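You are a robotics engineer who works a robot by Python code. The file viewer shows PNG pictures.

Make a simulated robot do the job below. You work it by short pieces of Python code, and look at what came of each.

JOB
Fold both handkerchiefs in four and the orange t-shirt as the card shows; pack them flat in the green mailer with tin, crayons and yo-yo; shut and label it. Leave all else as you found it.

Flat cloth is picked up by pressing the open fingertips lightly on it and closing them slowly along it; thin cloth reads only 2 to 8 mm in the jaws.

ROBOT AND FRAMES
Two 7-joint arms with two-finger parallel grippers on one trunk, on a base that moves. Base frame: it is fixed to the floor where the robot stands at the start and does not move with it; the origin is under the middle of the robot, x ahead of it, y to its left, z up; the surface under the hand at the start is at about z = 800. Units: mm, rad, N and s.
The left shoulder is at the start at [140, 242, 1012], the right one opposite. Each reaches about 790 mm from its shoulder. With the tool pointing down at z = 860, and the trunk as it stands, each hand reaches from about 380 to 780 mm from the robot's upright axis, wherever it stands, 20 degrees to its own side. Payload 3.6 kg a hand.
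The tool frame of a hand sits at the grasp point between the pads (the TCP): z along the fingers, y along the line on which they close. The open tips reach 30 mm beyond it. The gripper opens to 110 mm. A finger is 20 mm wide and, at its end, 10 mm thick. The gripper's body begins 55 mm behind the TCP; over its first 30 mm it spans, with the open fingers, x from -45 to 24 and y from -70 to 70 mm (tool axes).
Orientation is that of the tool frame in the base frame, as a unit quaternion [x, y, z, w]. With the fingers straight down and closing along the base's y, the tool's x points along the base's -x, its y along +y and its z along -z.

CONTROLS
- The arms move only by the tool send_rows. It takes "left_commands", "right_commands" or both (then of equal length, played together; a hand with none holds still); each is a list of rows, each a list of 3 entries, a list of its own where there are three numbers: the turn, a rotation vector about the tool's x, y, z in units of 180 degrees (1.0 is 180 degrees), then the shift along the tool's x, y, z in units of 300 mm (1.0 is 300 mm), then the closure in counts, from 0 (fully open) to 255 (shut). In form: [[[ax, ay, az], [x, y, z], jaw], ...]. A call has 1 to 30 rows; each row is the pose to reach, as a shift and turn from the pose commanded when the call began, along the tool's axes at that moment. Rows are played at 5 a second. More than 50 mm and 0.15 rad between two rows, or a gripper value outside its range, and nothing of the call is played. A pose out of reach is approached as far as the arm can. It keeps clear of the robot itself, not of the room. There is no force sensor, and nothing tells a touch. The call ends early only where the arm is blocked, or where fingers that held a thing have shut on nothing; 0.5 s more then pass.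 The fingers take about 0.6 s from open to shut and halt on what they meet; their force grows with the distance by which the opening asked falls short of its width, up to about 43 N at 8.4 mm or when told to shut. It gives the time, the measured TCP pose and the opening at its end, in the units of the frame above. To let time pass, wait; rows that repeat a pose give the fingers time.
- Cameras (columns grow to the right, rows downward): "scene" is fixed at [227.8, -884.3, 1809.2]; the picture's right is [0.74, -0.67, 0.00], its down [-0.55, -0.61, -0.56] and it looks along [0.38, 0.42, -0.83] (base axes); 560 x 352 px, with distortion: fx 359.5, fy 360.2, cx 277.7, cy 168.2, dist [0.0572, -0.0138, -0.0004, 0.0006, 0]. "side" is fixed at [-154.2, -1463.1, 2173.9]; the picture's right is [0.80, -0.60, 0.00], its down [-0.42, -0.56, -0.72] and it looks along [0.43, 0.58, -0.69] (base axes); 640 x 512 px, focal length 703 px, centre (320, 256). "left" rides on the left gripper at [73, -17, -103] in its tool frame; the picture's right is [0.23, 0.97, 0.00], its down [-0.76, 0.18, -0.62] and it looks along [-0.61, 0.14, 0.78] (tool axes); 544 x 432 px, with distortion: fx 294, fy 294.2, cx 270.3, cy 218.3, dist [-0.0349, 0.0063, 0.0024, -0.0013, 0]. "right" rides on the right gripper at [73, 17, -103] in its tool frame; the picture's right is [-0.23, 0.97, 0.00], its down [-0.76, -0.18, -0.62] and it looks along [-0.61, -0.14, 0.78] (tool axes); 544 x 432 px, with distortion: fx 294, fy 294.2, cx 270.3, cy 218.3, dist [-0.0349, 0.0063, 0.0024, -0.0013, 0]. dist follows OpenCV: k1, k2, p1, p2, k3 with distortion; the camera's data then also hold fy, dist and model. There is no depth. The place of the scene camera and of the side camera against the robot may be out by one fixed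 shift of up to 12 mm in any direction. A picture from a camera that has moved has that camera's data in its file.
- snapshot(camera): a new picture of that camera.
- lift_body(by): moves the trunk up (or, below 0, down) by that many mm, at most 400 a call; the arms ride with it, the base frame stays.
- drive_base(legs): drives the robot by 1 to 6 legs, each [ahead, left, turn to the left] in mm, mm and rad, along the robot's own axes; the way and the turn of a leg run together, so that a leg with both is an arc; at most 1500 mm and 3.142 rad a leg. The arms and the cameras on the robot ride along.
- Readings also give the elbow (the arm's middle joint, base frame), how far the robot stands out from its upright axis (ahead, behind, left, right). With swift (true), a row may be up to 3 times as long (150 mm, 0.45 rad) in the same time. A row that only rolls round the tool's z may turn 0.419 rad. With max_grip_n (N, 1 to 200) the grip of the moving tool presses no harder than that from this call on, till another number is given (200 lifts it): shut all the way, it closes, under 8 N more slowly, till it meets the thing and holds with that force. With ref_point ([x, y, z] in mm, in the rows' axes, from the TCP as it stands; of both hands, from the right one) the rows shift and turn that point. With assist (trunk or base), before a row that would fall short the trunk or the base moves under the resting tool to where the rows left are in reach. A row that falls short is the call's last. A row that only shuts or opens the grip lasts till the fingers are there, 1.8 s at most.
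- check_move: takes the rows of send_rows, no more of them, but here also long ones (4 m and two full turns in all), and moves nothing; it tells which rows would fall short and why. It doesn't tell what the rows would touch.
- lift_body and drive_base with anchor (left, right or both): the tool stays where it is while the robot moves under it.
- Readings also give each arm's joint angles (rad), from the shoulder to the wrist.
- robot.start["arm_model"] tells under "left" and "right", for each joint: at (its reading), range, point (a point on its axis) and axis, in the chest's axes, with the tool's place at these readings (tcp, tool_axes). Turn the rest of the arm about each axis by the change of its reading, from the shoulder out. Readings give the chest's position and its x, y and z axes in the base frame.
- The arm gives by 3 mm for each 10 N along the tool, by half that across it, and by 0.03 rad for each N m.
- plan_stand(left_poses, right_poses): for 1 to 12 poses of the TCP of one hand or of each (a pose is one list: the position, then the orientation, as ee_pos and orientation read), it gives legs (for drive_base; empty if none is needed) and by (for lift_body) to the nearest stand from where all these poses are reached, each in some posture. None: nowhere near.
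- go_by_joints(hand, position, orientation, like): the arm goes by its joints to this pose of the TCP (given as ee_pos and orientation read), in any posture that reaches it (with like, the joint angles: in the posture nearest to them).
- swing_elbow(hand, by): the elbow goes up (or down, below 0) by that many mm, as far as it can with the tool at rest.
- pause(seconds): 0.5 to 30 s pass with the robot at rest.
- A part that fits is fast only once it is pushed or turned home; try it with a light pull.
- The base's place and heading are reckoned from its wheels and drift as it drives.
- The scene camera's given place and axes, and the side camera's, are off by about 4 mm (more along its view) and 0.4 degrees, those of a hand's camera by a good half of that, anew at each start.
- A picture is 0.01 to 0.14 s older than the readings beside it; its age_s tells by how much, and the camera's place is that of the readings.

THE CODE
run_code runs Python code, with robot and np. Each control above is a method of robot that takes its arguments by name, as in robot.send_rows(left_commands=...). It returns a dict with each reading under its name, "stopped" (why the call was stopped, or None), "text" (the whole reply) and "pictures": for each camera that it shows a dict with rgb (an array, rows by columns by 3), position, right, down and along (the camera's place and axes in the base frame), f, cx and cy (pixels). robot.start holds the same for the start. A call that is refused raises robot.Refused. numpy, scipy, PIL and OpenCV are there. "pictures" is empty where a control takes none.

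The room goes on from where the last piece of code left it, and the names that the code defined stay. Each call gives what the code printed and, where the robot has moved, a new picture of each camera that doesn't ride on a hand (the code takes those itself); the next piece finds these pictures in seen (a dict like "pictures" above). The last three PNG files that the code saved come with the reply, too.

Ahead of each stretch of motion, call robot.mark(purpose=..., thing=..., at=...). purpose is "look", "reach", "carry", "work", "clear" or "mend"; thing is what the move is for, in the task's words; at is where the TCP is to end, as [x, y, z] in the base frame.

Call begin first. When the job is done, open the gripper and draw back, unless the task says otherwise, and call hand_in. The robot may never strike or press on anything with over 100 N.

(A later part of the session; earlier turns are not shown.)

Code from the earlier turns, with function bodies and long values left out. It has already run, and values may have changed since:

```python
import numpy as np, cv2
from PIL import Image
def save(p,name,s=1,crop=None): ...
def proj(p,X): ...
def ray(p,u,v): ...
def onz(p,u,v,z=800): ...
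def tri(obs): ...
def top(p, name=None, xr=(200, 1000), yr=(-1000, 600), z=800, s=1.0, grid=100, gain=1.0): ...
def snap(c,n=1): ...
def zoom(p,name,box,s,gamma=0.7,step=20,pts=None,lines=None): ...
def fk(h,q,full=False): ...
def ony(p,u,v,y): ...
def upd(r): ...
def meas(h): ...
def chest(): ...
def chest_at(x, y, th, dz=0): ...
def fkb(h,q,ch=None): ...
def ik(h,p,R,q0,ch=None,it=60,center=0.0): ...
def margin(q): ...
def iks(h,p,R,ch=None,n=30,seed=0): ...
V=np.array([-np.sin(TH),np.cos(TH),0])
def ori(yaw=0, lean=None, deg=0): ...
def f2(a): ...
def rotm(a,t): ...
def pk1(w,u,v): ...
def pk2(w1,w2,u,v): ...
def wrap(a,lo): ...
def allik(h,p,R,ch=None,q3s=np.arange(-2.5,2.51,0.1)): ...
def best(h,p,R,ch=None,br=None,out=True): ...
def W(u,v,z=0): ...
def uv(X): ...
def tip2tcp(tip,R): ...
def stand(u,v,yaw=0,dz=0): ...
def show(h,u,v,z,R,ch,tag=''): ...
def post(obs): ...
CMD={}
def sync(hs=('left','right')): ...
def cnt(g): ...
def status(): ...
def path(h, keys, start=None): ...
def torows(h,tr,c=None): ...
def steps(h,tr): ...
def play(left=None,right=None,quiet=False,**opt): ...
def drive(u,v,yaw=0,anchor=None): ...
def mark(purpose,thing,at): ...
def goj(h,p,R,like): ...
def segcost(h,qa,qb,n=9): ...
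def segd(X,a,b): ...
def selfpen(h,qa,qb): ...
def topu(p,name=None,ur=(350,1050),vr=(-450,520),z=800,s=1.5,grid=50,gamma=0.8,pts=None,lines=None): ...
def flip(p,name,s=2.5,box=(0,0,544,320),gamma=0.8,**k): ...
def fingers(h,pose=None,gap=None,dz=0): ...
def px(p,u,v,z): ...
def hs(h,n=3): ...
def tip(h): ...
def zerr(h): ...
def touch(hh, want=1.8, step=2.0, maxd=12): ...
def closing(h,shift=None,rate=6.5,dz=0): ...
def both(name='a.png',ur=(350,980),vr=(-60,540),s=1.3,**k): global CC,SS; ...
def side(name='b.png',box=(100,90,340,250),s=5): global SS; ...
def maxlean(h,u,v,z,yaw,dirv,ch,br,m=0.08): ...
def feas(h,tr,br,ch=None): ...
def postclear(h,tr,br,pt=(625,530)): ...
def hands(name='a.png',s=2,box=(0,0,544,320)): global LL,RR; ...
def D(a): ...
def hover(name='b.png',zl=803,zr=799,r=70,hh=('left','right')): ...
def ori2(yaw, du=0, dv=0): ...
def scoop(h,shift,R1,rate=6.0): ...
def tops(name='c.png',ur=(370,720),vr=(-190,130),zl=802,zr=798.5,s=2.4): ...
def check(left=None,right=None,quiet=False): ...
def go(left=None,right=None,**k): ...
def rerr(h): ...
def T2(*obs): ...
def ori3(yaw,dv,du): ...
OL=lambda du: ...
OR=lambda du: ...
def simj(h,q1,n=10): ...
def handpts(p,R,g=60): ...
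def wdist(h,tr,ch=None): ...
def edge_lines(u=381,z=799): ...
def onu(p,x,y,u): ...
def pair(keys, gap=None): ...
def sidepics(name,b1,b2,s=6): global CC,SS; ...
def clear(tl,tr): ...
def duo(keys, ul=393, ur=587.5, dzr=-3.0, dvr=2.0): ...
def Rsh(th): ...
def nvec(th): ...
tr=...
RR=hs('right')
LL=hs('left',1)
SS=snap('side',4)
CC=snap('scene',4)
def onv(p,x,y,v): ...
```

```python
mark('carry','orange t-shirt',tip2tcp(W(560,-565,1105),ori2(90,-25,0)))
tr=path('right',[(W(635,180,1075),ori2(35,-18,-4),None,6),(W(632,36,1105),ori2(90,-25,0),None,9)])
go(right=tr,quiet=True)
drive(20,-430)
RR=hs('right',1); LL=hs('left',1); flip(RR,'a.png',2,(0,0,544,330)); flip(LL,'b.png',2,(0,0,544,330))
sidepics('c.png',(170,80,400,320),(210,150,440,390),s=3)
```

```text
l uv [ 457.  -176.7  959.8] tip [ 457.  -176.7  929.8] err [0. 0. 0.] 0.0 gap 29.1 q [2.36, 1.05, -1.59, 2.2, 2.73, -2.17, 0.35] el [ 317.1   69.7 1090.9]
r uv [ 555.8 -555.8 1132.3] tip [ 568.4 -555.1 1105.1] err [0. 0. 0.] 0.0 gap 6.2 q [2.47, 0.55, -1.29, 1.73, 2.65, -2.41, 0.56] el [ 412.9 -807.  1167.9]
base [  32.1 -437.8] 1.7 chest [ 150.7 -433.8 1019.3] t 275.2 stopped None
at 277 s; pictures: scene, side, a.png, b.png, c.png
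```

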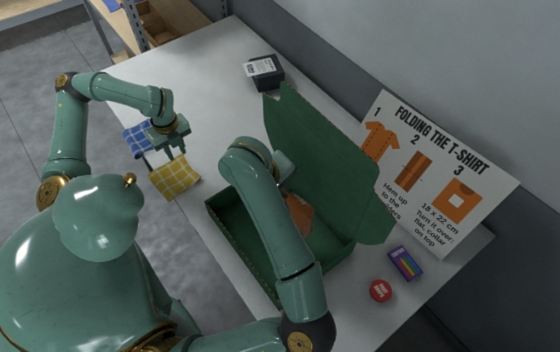

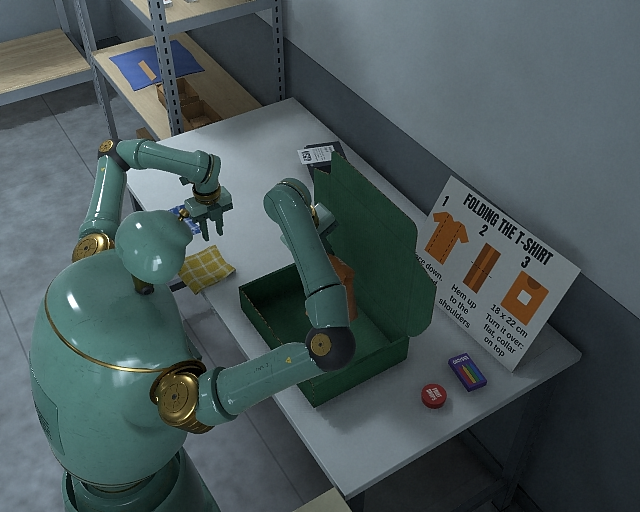

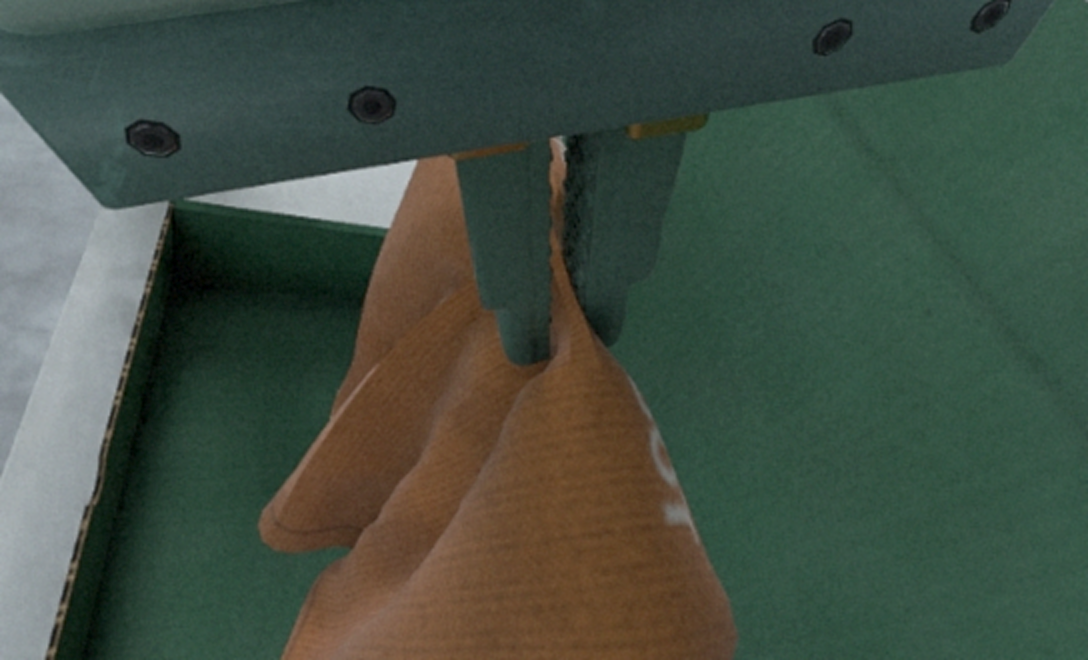

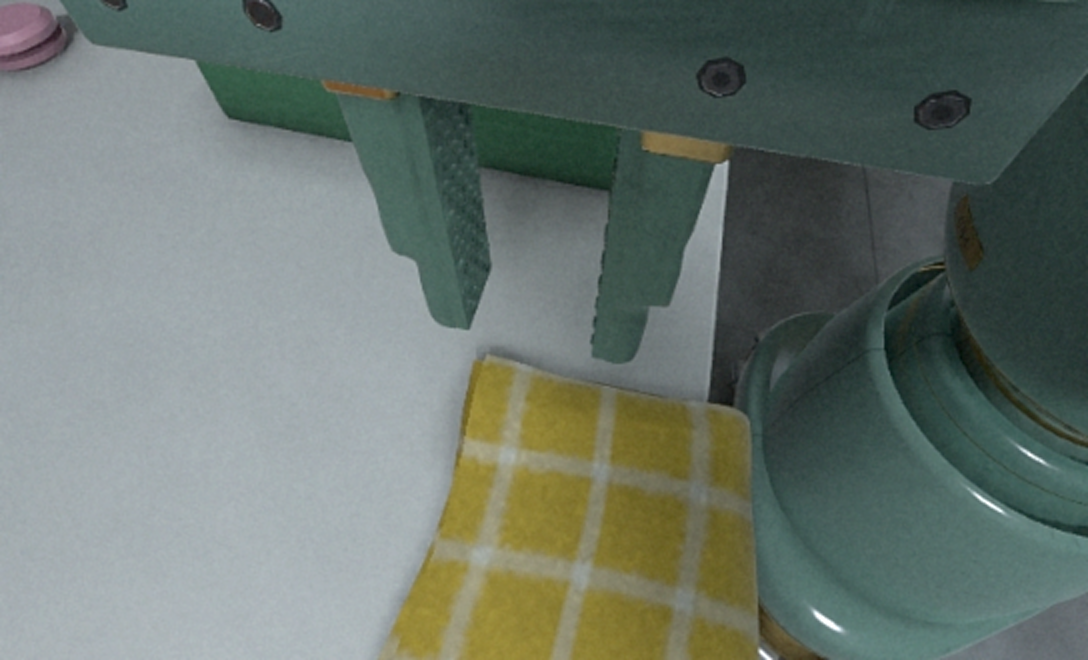

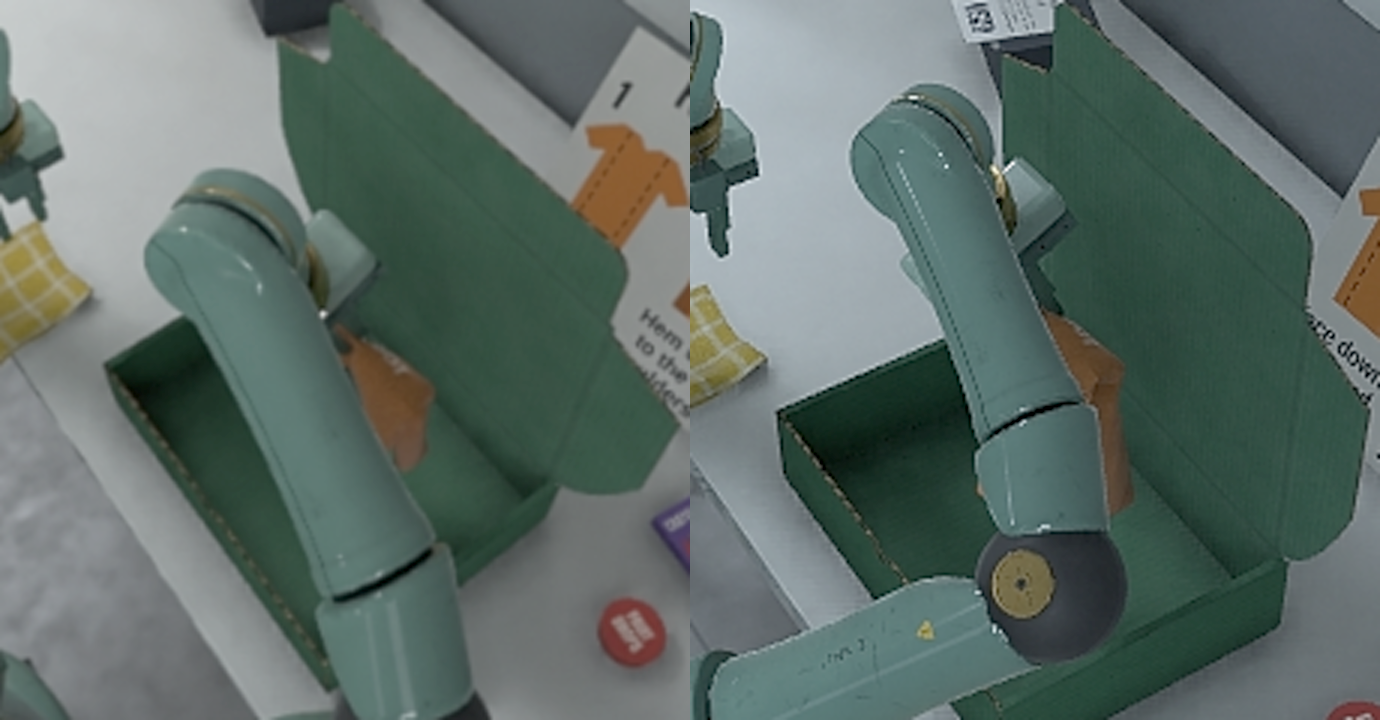

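```python
RR=hs('right',3); LL=hs('left',3)
def unflip(x,y,s=2,box=(0,0,544,330)): return box[2]-0.5-(x+.5)/s, box[3]-0.5-(y+.5)/s
print('furrow',uv(onz(RR,*unflip(262,530),925)),uv(onz(RR,*unflip(350,550),925)),uv(onz(RR,*unflip(332,410),925)),uv(onz(RR,*unflip(320,580),925)),uv(onz(RR,*unflip(285,655),925)))
print('front-left top corner',uv(onz(RR,*unflip(168,203),882)),'front wall',uv(onz(RR,*unflip(50,655),882)),'notch',uv(onz(RR,*unflip(100,470),882)),'left wall in',uv(onz(RR,*unflip(385,235),882)))
print('floor corner',uv(onz(RR,*unflip(170,290),800)),uv(onz(RR,*unflip(88,655),800)))
print('L: back-left bottom',uv(onz(LL,*unflip(230,118),800.5)),uv(onz(LL,*unflip(610,190),800.5)),'table edge',uv(onz(LL,*unflip(727,170),800.5)),uv(onz(LL,*unflip(710,395),800.5)))
zoom(RR,'a.png',(0,0,544,432),2,gamma=0.55,step=0)
Ls=fingers('left')+fingers('right')
box=[[W(437,-322,882),W(437,-675,882),W(697,-675,882),W(697,-322,882),W(437,-322,882)]]
zoom(SS,'b.png',(190,170,450,420),4,step=0,lines=Ls+box)
```

```text
furrow [ 514.7 -552.8  925. ] [ 551.2 -563.8  925. ] [ 542.  -498.9  925. ] [ 538.9 -574.3  925. ] [ 526.8 -599.2  925. ]
front-left top corner [ 441.7 -339.8  882. ] front wall [ 443.2 -582.8  882. ] notch [ 443.9 -510.1  882. ] left wall in [ 581.9 -343.7  882. ]
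floor corner [ 444.1 -351.5  800. ] [ 445.7 -573.2  800. ]
L: back-left bottom [ 711.7 -337.1  800.5] [ 455.6 -336.4  800.5] table edge [ 389.2 -369.9  800.5] [ 388.2 -223.5  800.5]
at 277 s; pictures: a.png, b.png
```

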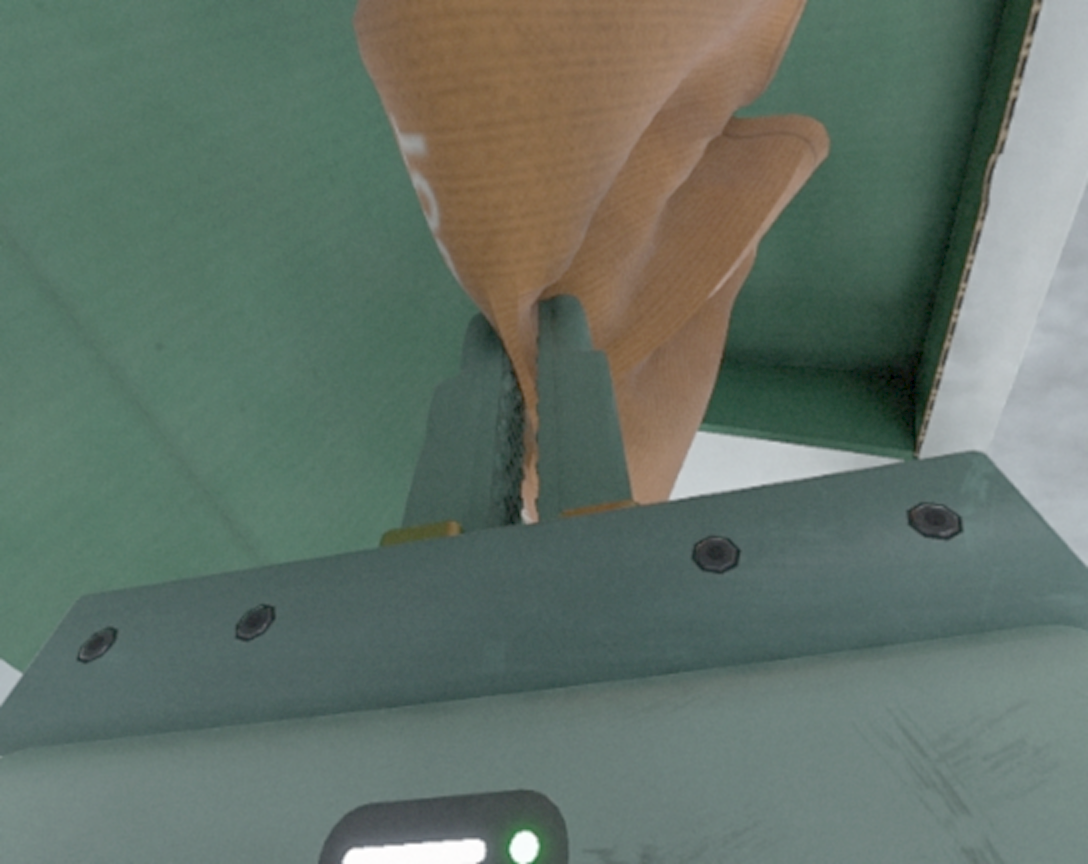

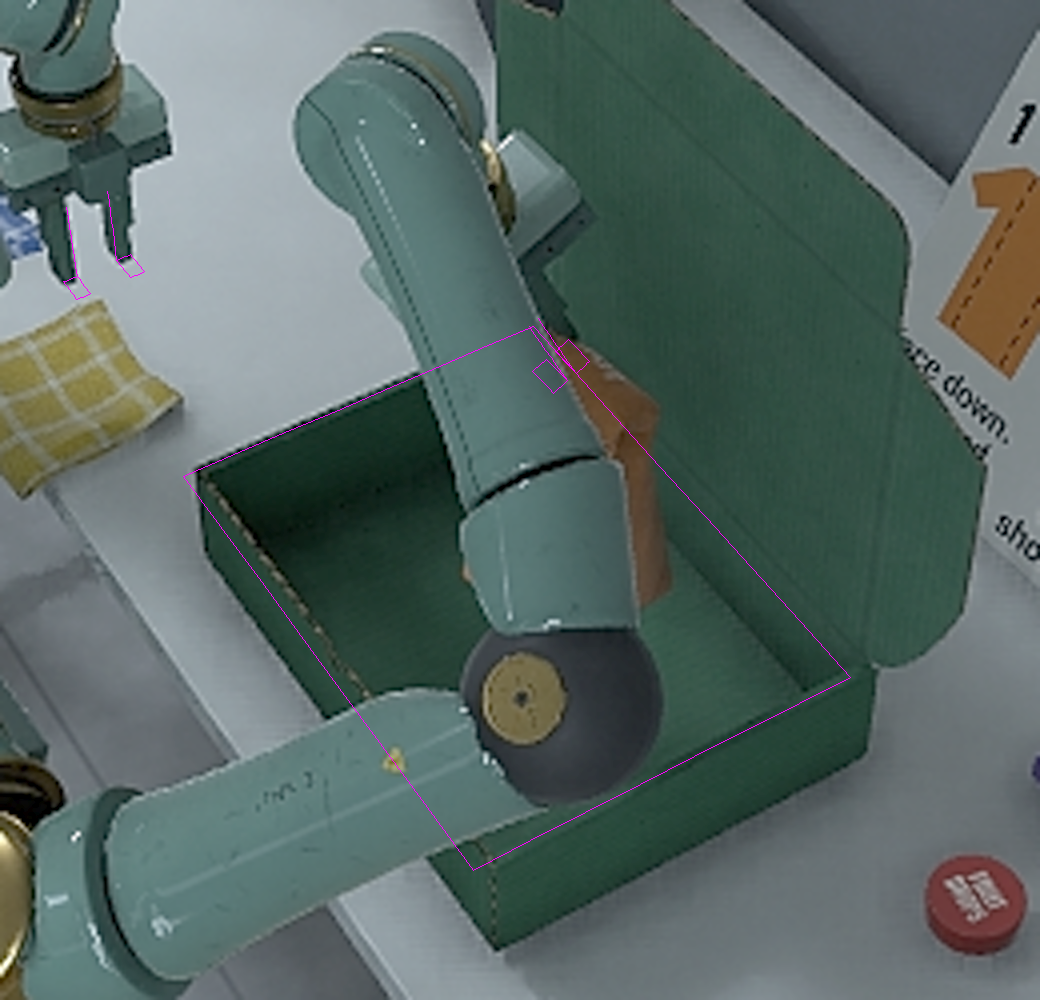

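```python
def densepts(p,R,g=20):
    L=[(x,s*(g/2+y),z) for x in (-10,10) for s in (1,-1) for z,y in ((30,0),(30,9),(10,11),(-10,17),(-30,20),(-55,24))]
    L+=[(x,y,z) for x in np.linspace(-45,24,5) for y in np.linspace(-70,70,11) for z in (-55,-70,-85)]
    L+=[(x,y,z) for x in (-45,0,45) for y in (-70,-35,0,35,70) for z in (-100,-120)]+[(x,y,z) for x in (60,95) for y in (-40,0,40) for z in (-85,-125)]
    return uv(p+np.array(L,float)@R.as_matrix().T)
BOX=dict(u0=443,u1=704,v0=-675,v1=-345,top=881)
def boxclear(tr):
    out=[]
    for p,R,g in tr:
        P=densepts(p,R,max(g,8)); B=BOX
        dz=np.maximum(P[:,2]-B['top'],0)
        inv=np.maximum(np.maximum(B['v0']-10-P[:,1],P[:,1]-B['v1']-10),0); inu=np.maximum(np.maximum(B['u0']-P[:,0],P[:,0]-B['u1']),0)
        f=np.sqrt((P[:,0]-B['u0'])**2+dz**2+inv**2).min()
        sd=min(np.sqrt(np.maximum(np.abs(P[:,1]-c)-5,0)**2+dz**2+inu**2).min() for c in (B['v0']-5,B['v1']+5))
        out.append((int(f),int(sd),int(B['u1']-P[:,0].max())))
    return out
vs=-577
tr=path('right',[(W(625,-570,1075),ori2(90,-36,0),None,3),(W(662,vs,1015),ori2(90,-45,0),None,4),(W(652,vs,990),None,None,2),(W(625,vs,963),ori2(90,-42,0),None,2),(W(588,vs,931),ori2(90,-37,0),None,3),(W(550,vs,893),ori2(90,-30,0),None,3),(W(520,vs,858),ori2(90,-20,0),None,3),(W(498,vs,830),ori2(90,-9,0),None,3)])
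print(boxclear(tr)); print(check(right=tr))
```

```text
[(249, 233, 92), (247, 221, 80), (234, 209, 68), (221, 195, 55), (208, 180, 44), (195, 165, 35), (181, 152, 32), (169, 142, 35), (155, 133, 42), (139, 123, 54), (122, 114, 69), (109, 107, 81), (96, 102, 93), (84, 97, 105), (72, 93, 118), (60, 89, 128), (50, 88, 135), (44, 84, 140), (40, 77, 144), (37, 71, 147), (33, 66, 148), (27, 61, 149), (22, 56, 150)]
True
at 277 s; pictures: scene, side
```

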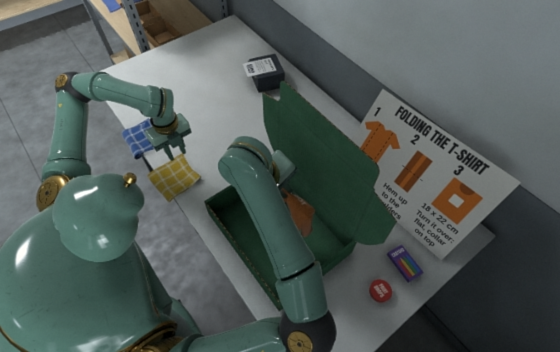

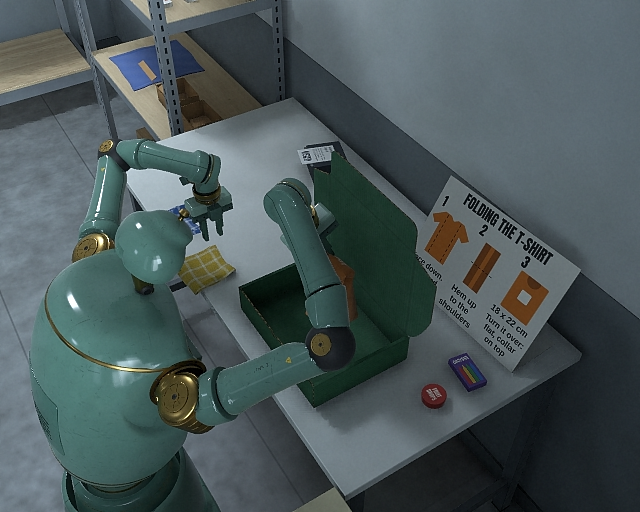

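```python
mark('carry','orange t-shirt',tip2tcp(W(490,vs,818),ori2(90,-5,0)))
tr=path('right',[(W(635,-570,1075),ori2(90,-38,0),None,3),(W(678,vs,1030),ori2(90,-50,0),None,3),(W(680,vs,1005),None,None,2)])
print(boxclear(tr))
go(right=tr)
RR=hs('right',2); zoom(RR,'a.png',(0,0,544,340),2,gamma=0.55,step=0)
sidepics('c.png',(190,150,380,320),(230,240,420,410),s=3.6)
```

```text
[(251, 233, 90), (246, 221, 76), (233, 208, 58), (221, 194, 40), (208, 178, 25), (195, 164, 17), (186, 153, 16), (177, 144, 15)]
l uv [ 457.2 -176.4  959.6] tip [ 457.2 -176.4  929.6] err [ 0.2  0.3 -0.2] 0.0 gap 29.1 q [2.36, 1.05, -1.59, 2.2, 2.73, -2.16, 0.35] el [ 317.1   69.7 1090.9]
r uv [ 657.5 -577.  1023.6] tip [ 680.4 -577.  1004.2] err [ 0.5  0.  -0.7] 0.004 gap 6.2 q [1.96, 0.65, -1.17, 2.0, 1.64, -2.1, 0.34] el [ 443.3 -834.4 1036.1]
base [  32.1 -437.9] 1.7 chest [ 150.8 -433.6 1019.6] t 279.0 stopped None
at 280 s; pictures: scene, side, a.png, c.png
```

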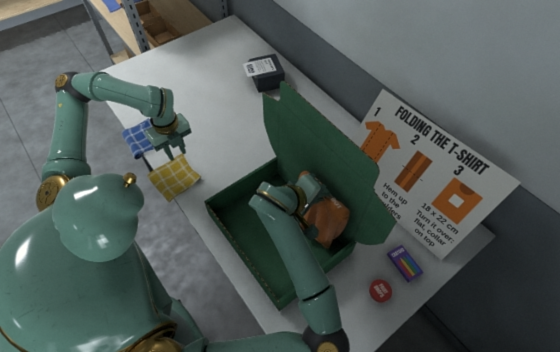

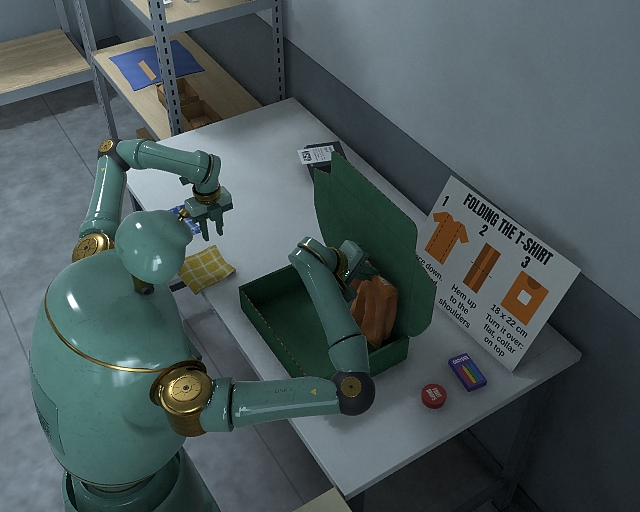

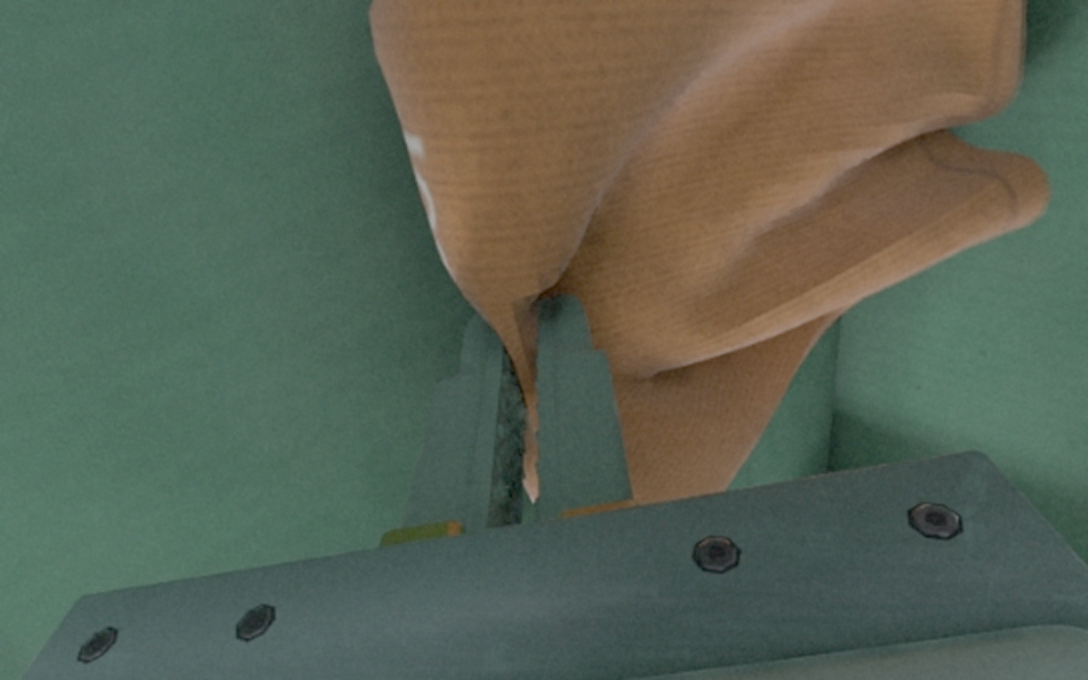

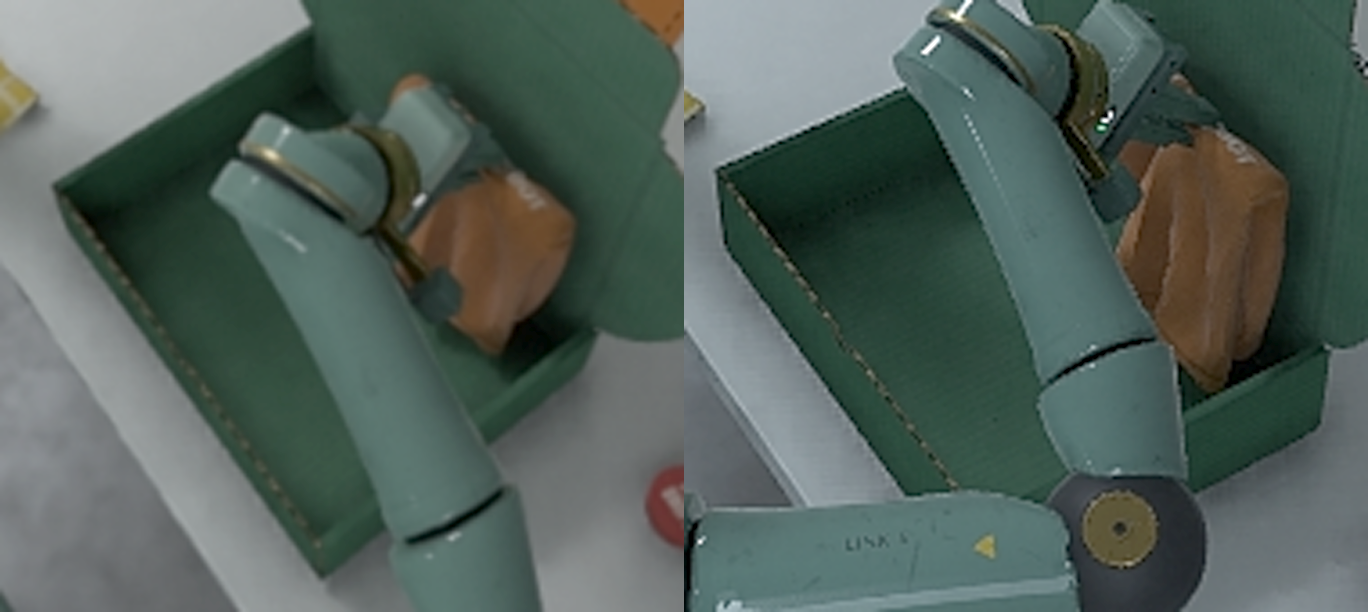

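```python
for z in (815,830):
    print(z,[np.round(uv(onz(RR,x/2,y/2,z))[:2]).tolist() for x,y in ((1025,5),(1015,100),(950,130),(1030,158),(1048,200),(1030,222),(850,305))])
print('back wall floor line',uv(onz(RR,838/2,330/2,799)),uv(onz(RR,831/2,460/2,799)),uv(RR['position']))
print(uv(onz(SS,377.5,348.5,825)),uv(onz(CC,328.5,248.5,825)),T2((SS,377.5,348.5),(CC,328.5,248.5)))
```

```text
815 [[643.0, -611.0], [640.0, -583.0], [659.0, -573.0], [632.0, -564.0], [623.0, -550.0], [627.0, -542.0], [691.0, -492.0]]
830 [[639.0, -613.0], [636.0, -587.0], [654.0, -577.0], [628.0, -569.0], [620.0, -556.0], [624.0, -548.0], [684.0, -501.0]]
back wall floor line [ 703.8 -466.2  799. ] [ 700.9 -372.5  799. ] [ 566.9 -648.9 1075.6]
[ 659.8 -632.7  825. ] [ 655.1 -637.5  825. ] ([651.5178396311605, -640.942240962209, 838.6446636229329], [1.3, 1.3])
at 280 s; pictures: none, as the robot has not moved
```

```python
mark('carry','orange t-shirt',tip2tcp(W(608,-642,1008),ori2(0,0,0)))
tr=path('right',[(W(640,-575,1040),ori2(78,-34,0),None,4),(W(610,-585,1050),ori2(38,-14,0),None,6),(W(608,-625,1030),ori2(4,0,0),None,6),(W(608,-642,1008),ori2(0,0,0),None,3)])
print(boxclear(tr))
go(right=tr)
RR=hs('right',2); zoom(RR,'a.png',(0,0,544,340),2,gamma=0.55,step=0)
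sidepics('c.png',(190,150,380,320),(230,240,420,410),s=3.6)
```

```text
[(183, 154, 26), (191, 164, 36), (200, 171, 44), (208, 177, 47), (213, 180, 44), (220, 183, 43), (227, 185, 42), (225, 187, 41), (224, 185, 40), (224, 184, 38), (223, 181, 37), (222, 177, 38), (220, 171, 39), (218, 165, 41), (216, 159, 43), (214, 153, 46), (210, 146, 47), (205, 137, 49), (200, 128, 50)]
l uv [ 457.2 -176.4  959.6] tip [ 457.2 -176.4  929.6] err [ 0.2  0.3 -0.2] 0.0 gap 29.1 q [2.36, 1.05, -1.59, 2.2, 2.73, -2.17, 0.35] el [ 317.4   69.9 1089.9]
r uv [ 608.3 -641.6 1037.6] tip [ 608.4 -641.7 1007.6] err [ 0.3  0.4 -0.4] 0.005 gap 6.2 q [2.5, 0.65, -1.76, 1.47, 2.81, -2.23, 1.65] el [ 404.1 -834.  1155.1]
base [  32.1 -437.9] 1.7 chest [ 150.9 -433.6 1019.2] t 285.1 stopped None
at 287 s; pictures: scene, side, a.png, c.png
```

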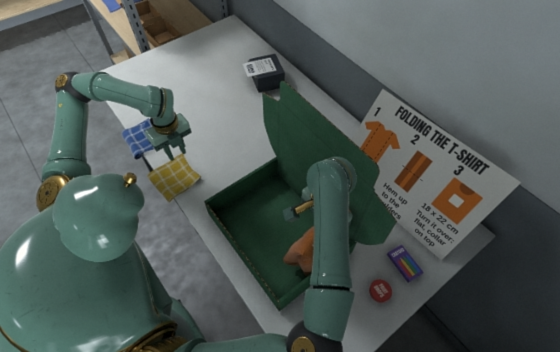

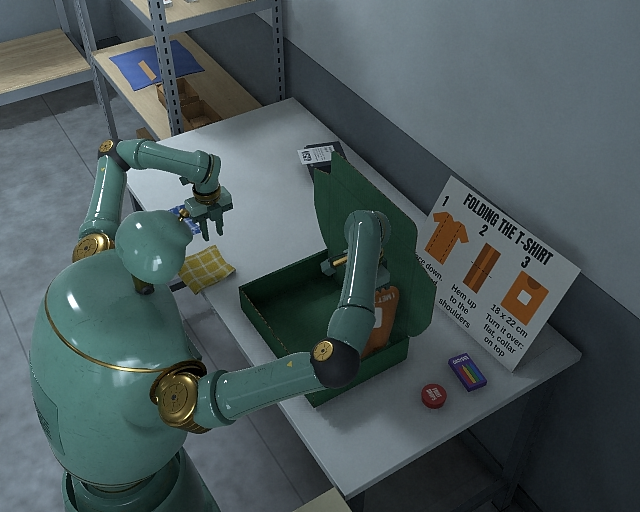

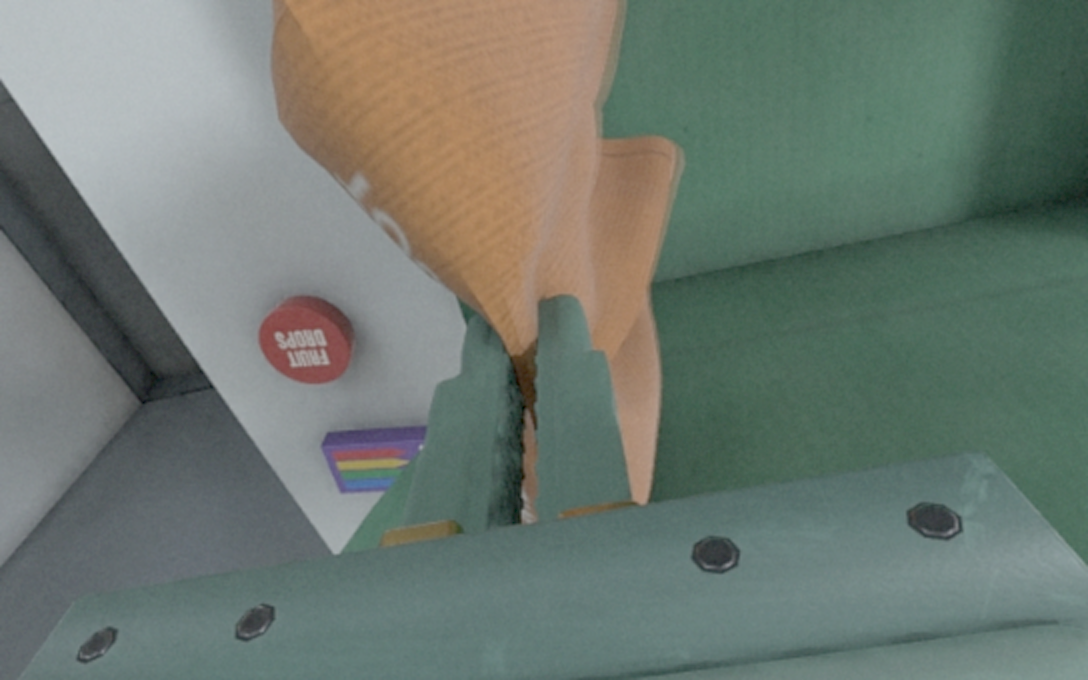

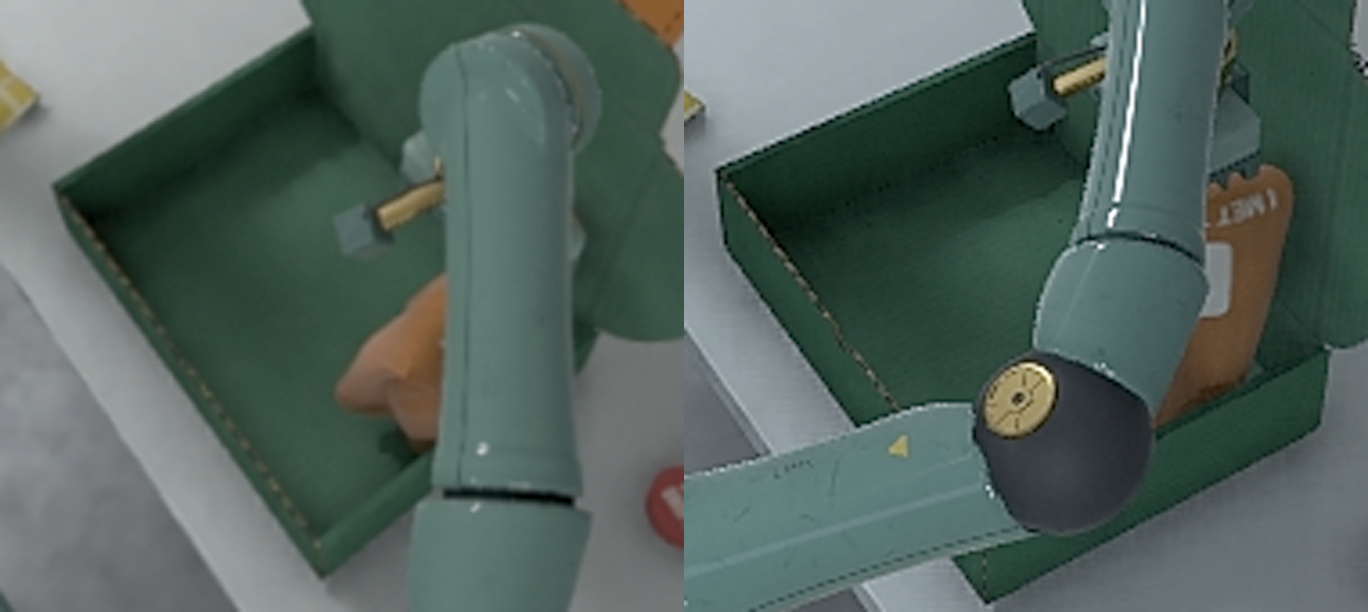

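```python
RR=hs('right',1); zoom(RR,'a.png',(100,0,444,300),3,gamma=0.55,step=20)
CC=snap('scene',3); zoom(CC,'b.png',(265,215,335,295),12,gamma=0.6,step=10)
for z in (825,):
    print(z,[np.round(uv(onz(RR,x/2,y/2,z))[:2]).tolist() for x,y in ((622,5),(598,105),(600,142),(675,145),(680,160),(652,285),(660,380))])
print(uv(onz(CC,283,260,828)),uv(onz(CC,305,275,810)))
```

```text
825 [[554.0, -590.0], [591.0, -608.0], [607.0, -609.0], [617.0, -573.0], [624.0, -571.0], [689.0, -593.0], [754.0, -595.0]]
[ 529.8 -586.7  828. ] [ 556.8 -652.3  810. ]
at 287 s; pictures: a.png, b.png
```

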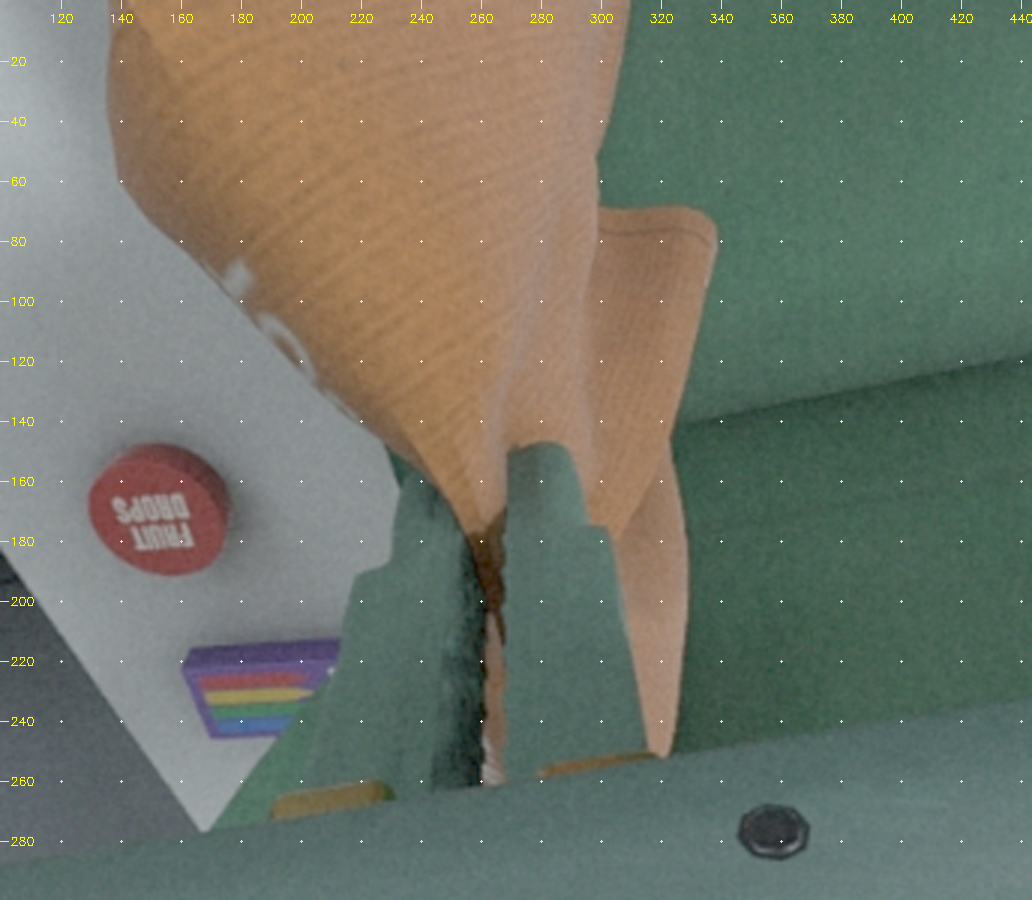

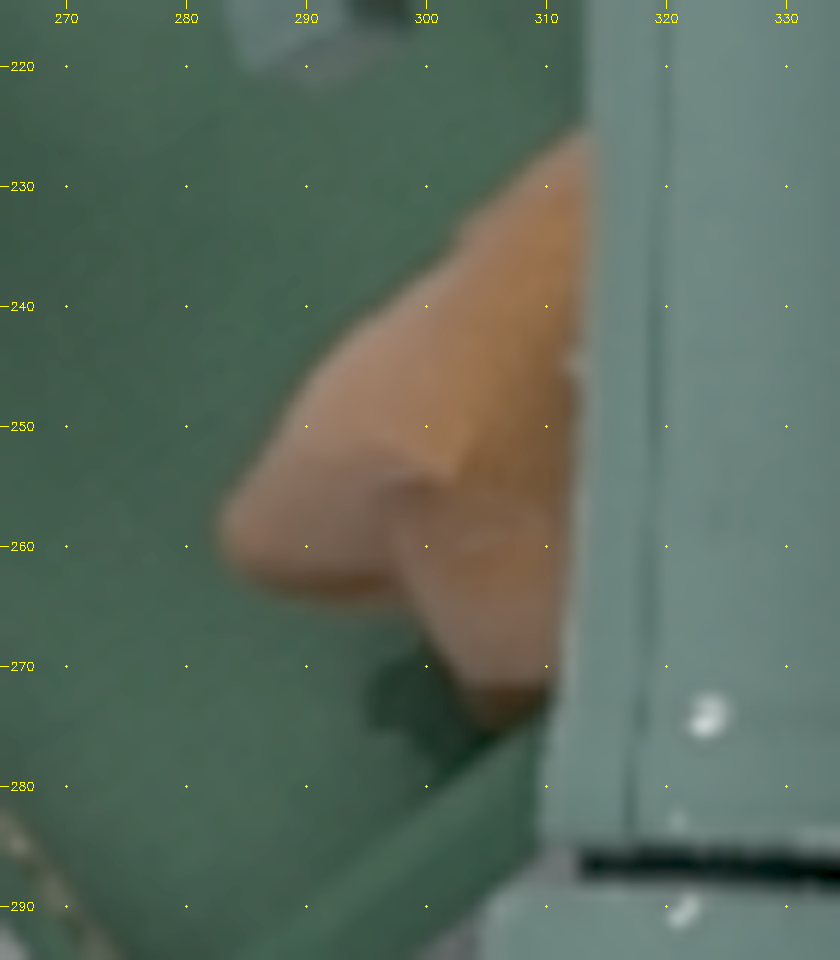

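```python
us=606
mark('carry','orange t-shirt',tip2tcp(W(us,-388,828),ori2(0,0,6)))
tr=path('right',[(W(us,-666,1000),ori2(0,0,3),None,3),(W(us,-660,980),None,None,2),(W(us,-638,973),ori2(0,0,4),None,2),(W(us,-590,970),ori2(0,0,6),None,3),(W(us,-530,957),ori2(0,0,9),None,4),(W(us,-475,922),ori2(0,0,12),None,4),(W(us,-425,873),ori2(0,0,12),None,4),(W(us,-396,840),ori2(0,0,8),None,3),(W(us,-388,828),ori2(0,0,6),None,2)])
print(boxclear(tr)[-6:]); print(clear([CMD['left']+(30,)]*len(tr),tr)[-5:])
go(right=tr)
RR=hs('right',2); flip(RR,'a.png',2,(0,0,544,340),gamma=0.55)
sidepics('c.png',(190,150,380,320),(230,240,420,410),s=3.6)
```

```text
[(117, 57, 52), (109, 43, 53), (101, 31, 53), (95, 24, 53), (91, 17, 53), (88, 13, 52)]
[101, 94, 91, 90, 91]
l uv [ 457.2 -175.9  959.3] tip [ 457.1 -175.9  929.3] err [ 0.1  0.8 -0.5] 0.0 gap 29.1 q [2.37, 1.05, -1.59, 2.2, 2.73, -2.17, 0.35] el [ 317.4   69.9 1089.9]
r uv [ 605.9 -385.2  857.4] tip [ 606.  -388.3  827.6] err [-0.1 -0.3 -0.4] 0.003 gap 6.2 q [2.14, -0.04, -1.8, 1.19, 2.43, -1.86, 1.81] el [ 478.4 -623.6 1076.9]
base [  32.1 -437.9] 1.7 chest [ 150.9 -433.1 1018.8] t 292.8 stopped None
at 293 s; pictures: scene, side, a.png, c.png
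```

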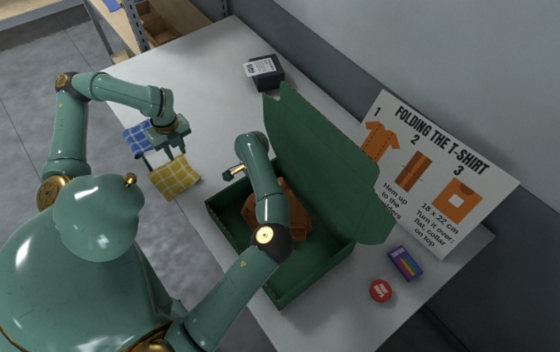

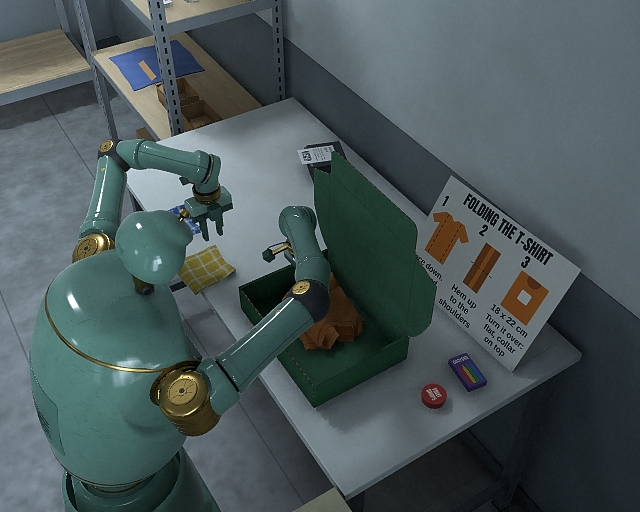

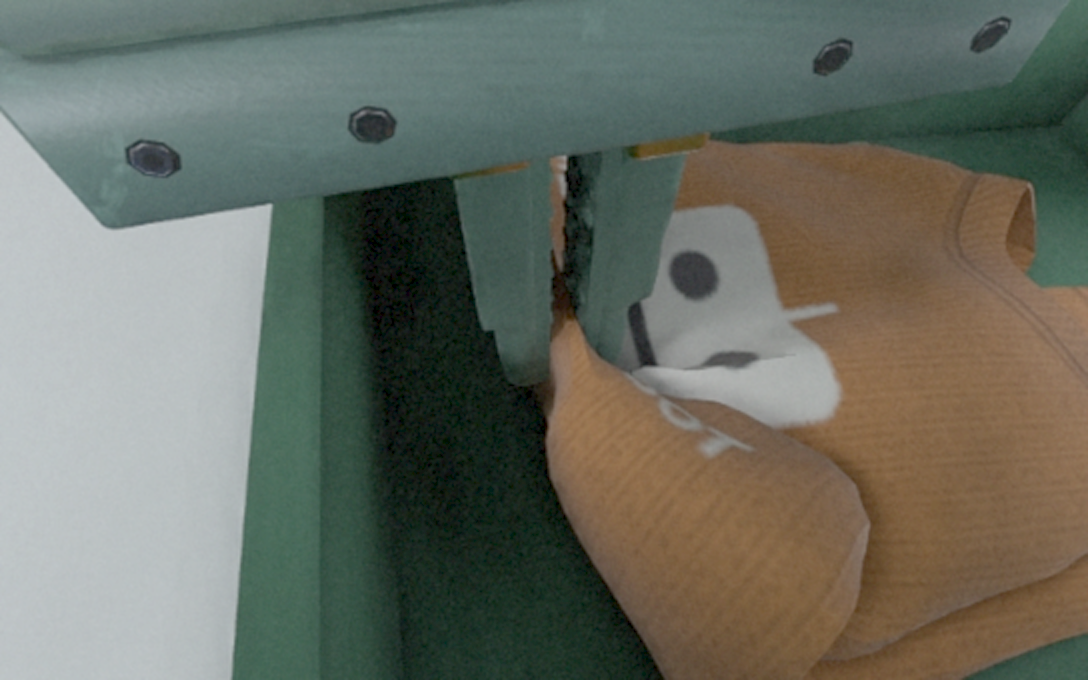

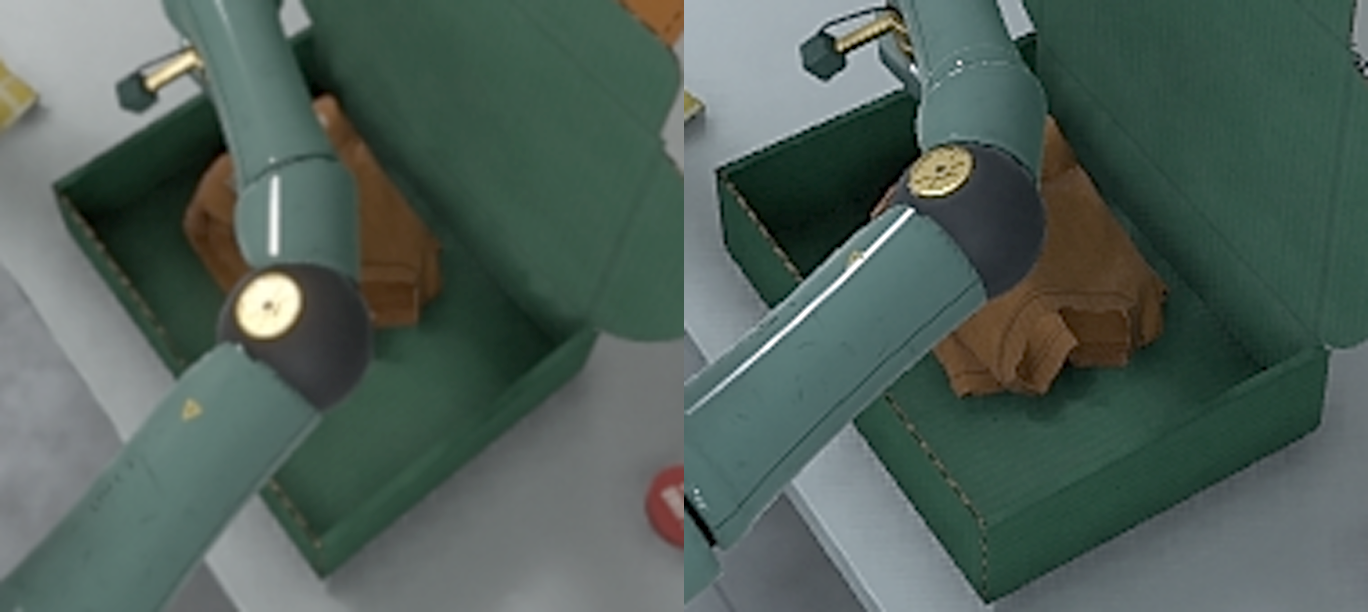

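```python
for x,y in ((868,520),(800,440),(550,460),(660,680)):
    print([np.round(uv(onz(RR,*unflip(x,y,2,(0,0,544,340)),z))).tolist() for z in (815,835,855,875)])
print('wall',uv(onz(RR,*unflip(322,300,2,(0,0,544,340)),878)),uv(onz(RR,*unflip(318,670,2,(0,0,544,340)),878)),uv(onz(RR,*unflip(400,670,2,(0,0,544,340)),799)),'back right floor corner',uv(onz(RR,*unflip(1060,127,2,(0,0,544,340)),799)))
zoom(CC,'a.png',(225,160,325,250),11,gamma=0.6,step=10)
zoom(SS,'b.png',(285,265,375,360),10,gamma=0.6,step=10)
```

```text
[[551.0, -456.0, 815.0], [548.0, -442.0, 835.0], [546.0, -428.0, 855.0], [544.0, -414.0, 875.0]]
[[573.0, -449.0, 815.0], [567.0, -436.0, 835.0], [562.0, -423.0, 855.0], [556.0, -410.0, 875.0]]
[[581.0, -383.0, 815.0], [574.0, -379.0, 835.0], [568.0, -375.0, 855.0], [561.0, -371.0, 875.0]]
[[532.0, -394.0, 815.0], [533.0, -389.0, 835.0], [533.0, -383.0, 855.0], [533.0, -378.0, 875.0]]
wall [ 591.5 -341.   878. ] [ 542.4 -340.4  878. ] [ 546.8 -342.3  799. ] back right floor corner [ 696.7 -679.4  799. ]
at 293 s; pictures: a.png, b.png
```

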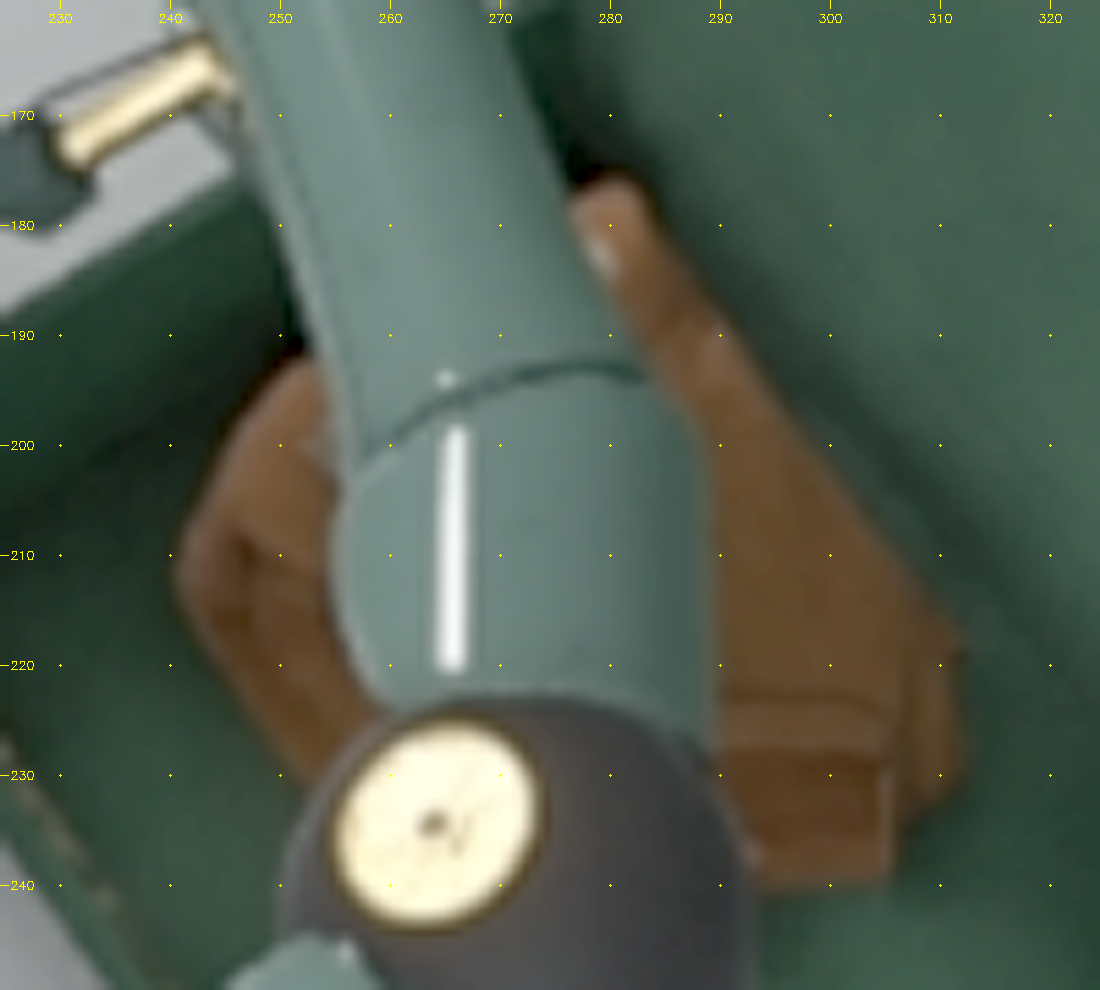

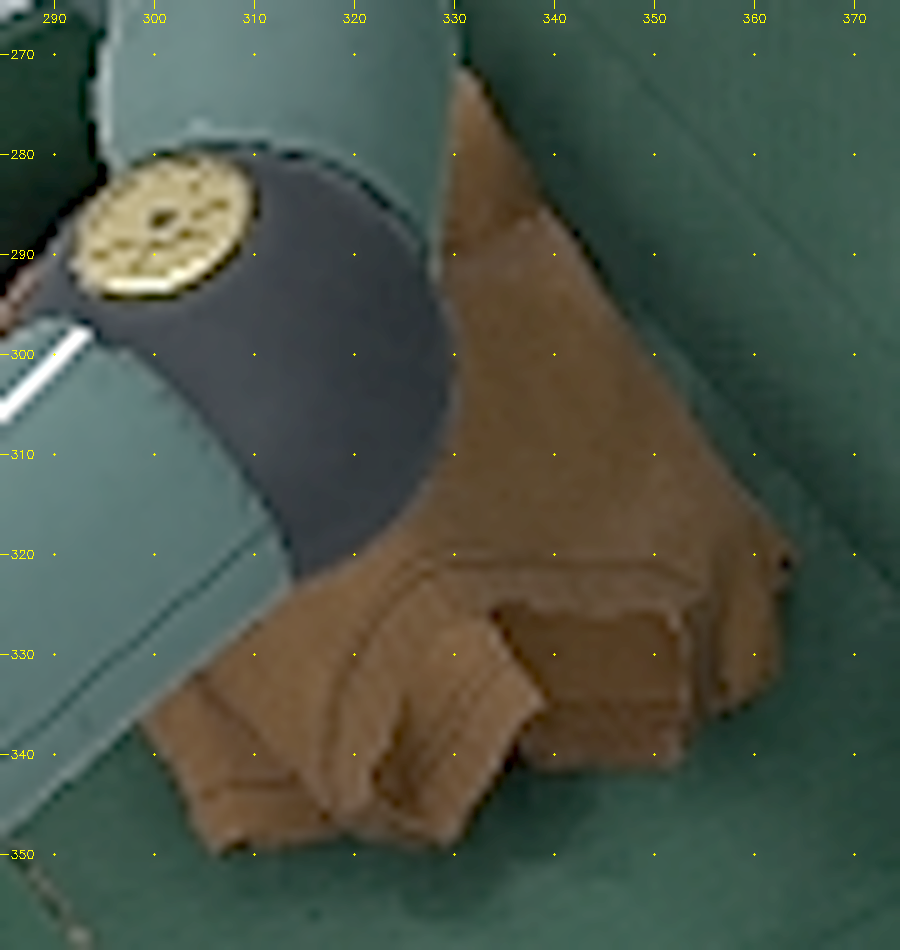

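```python
tr=path('right',[(W(us,-390,845),ori2(0,0,16),None,2),(W(us,-390,853),ori2(0,0,25),None,2)])
print(boxclear(tr))
go(right=tr)
RR=hs('right',2); flip(RR,'a.png',2,(0,0,544,340),gamma=0.55)
for x,y in ((868,520),): pass
```

```text
[(92, 14, 53), (94, 13, 53), (95, 11, 52), (95, 9, 52)]
l uv [ 457.1 -176.2  959.4] tip [ 457.1 -176.2  929.4] err [ 0.1  0.5 -0.4] 0.0 gap 29.1 q [2.36, 1.05, -1.59, 2.2, 2.73, -2.17, 0.35] el [ 317.1   70.  1091. ]
r uv [ 606.1 -377.1  880.2] tip [ 606.  -389.7  853. ] err [0.1 0.2 0. ] 0.003 gap 6.2 q [2.17, -0.33, -1.91, 0.81, 2.69, -2.31, 1.93] el [ 451.  -541.  1075.8]
base [  32.1 -437.9] 1.7 chest [ 150.2 -433.5 1019.7] t 294.2 stopped None
at 294 s; pictures: scene, side, a.png
```

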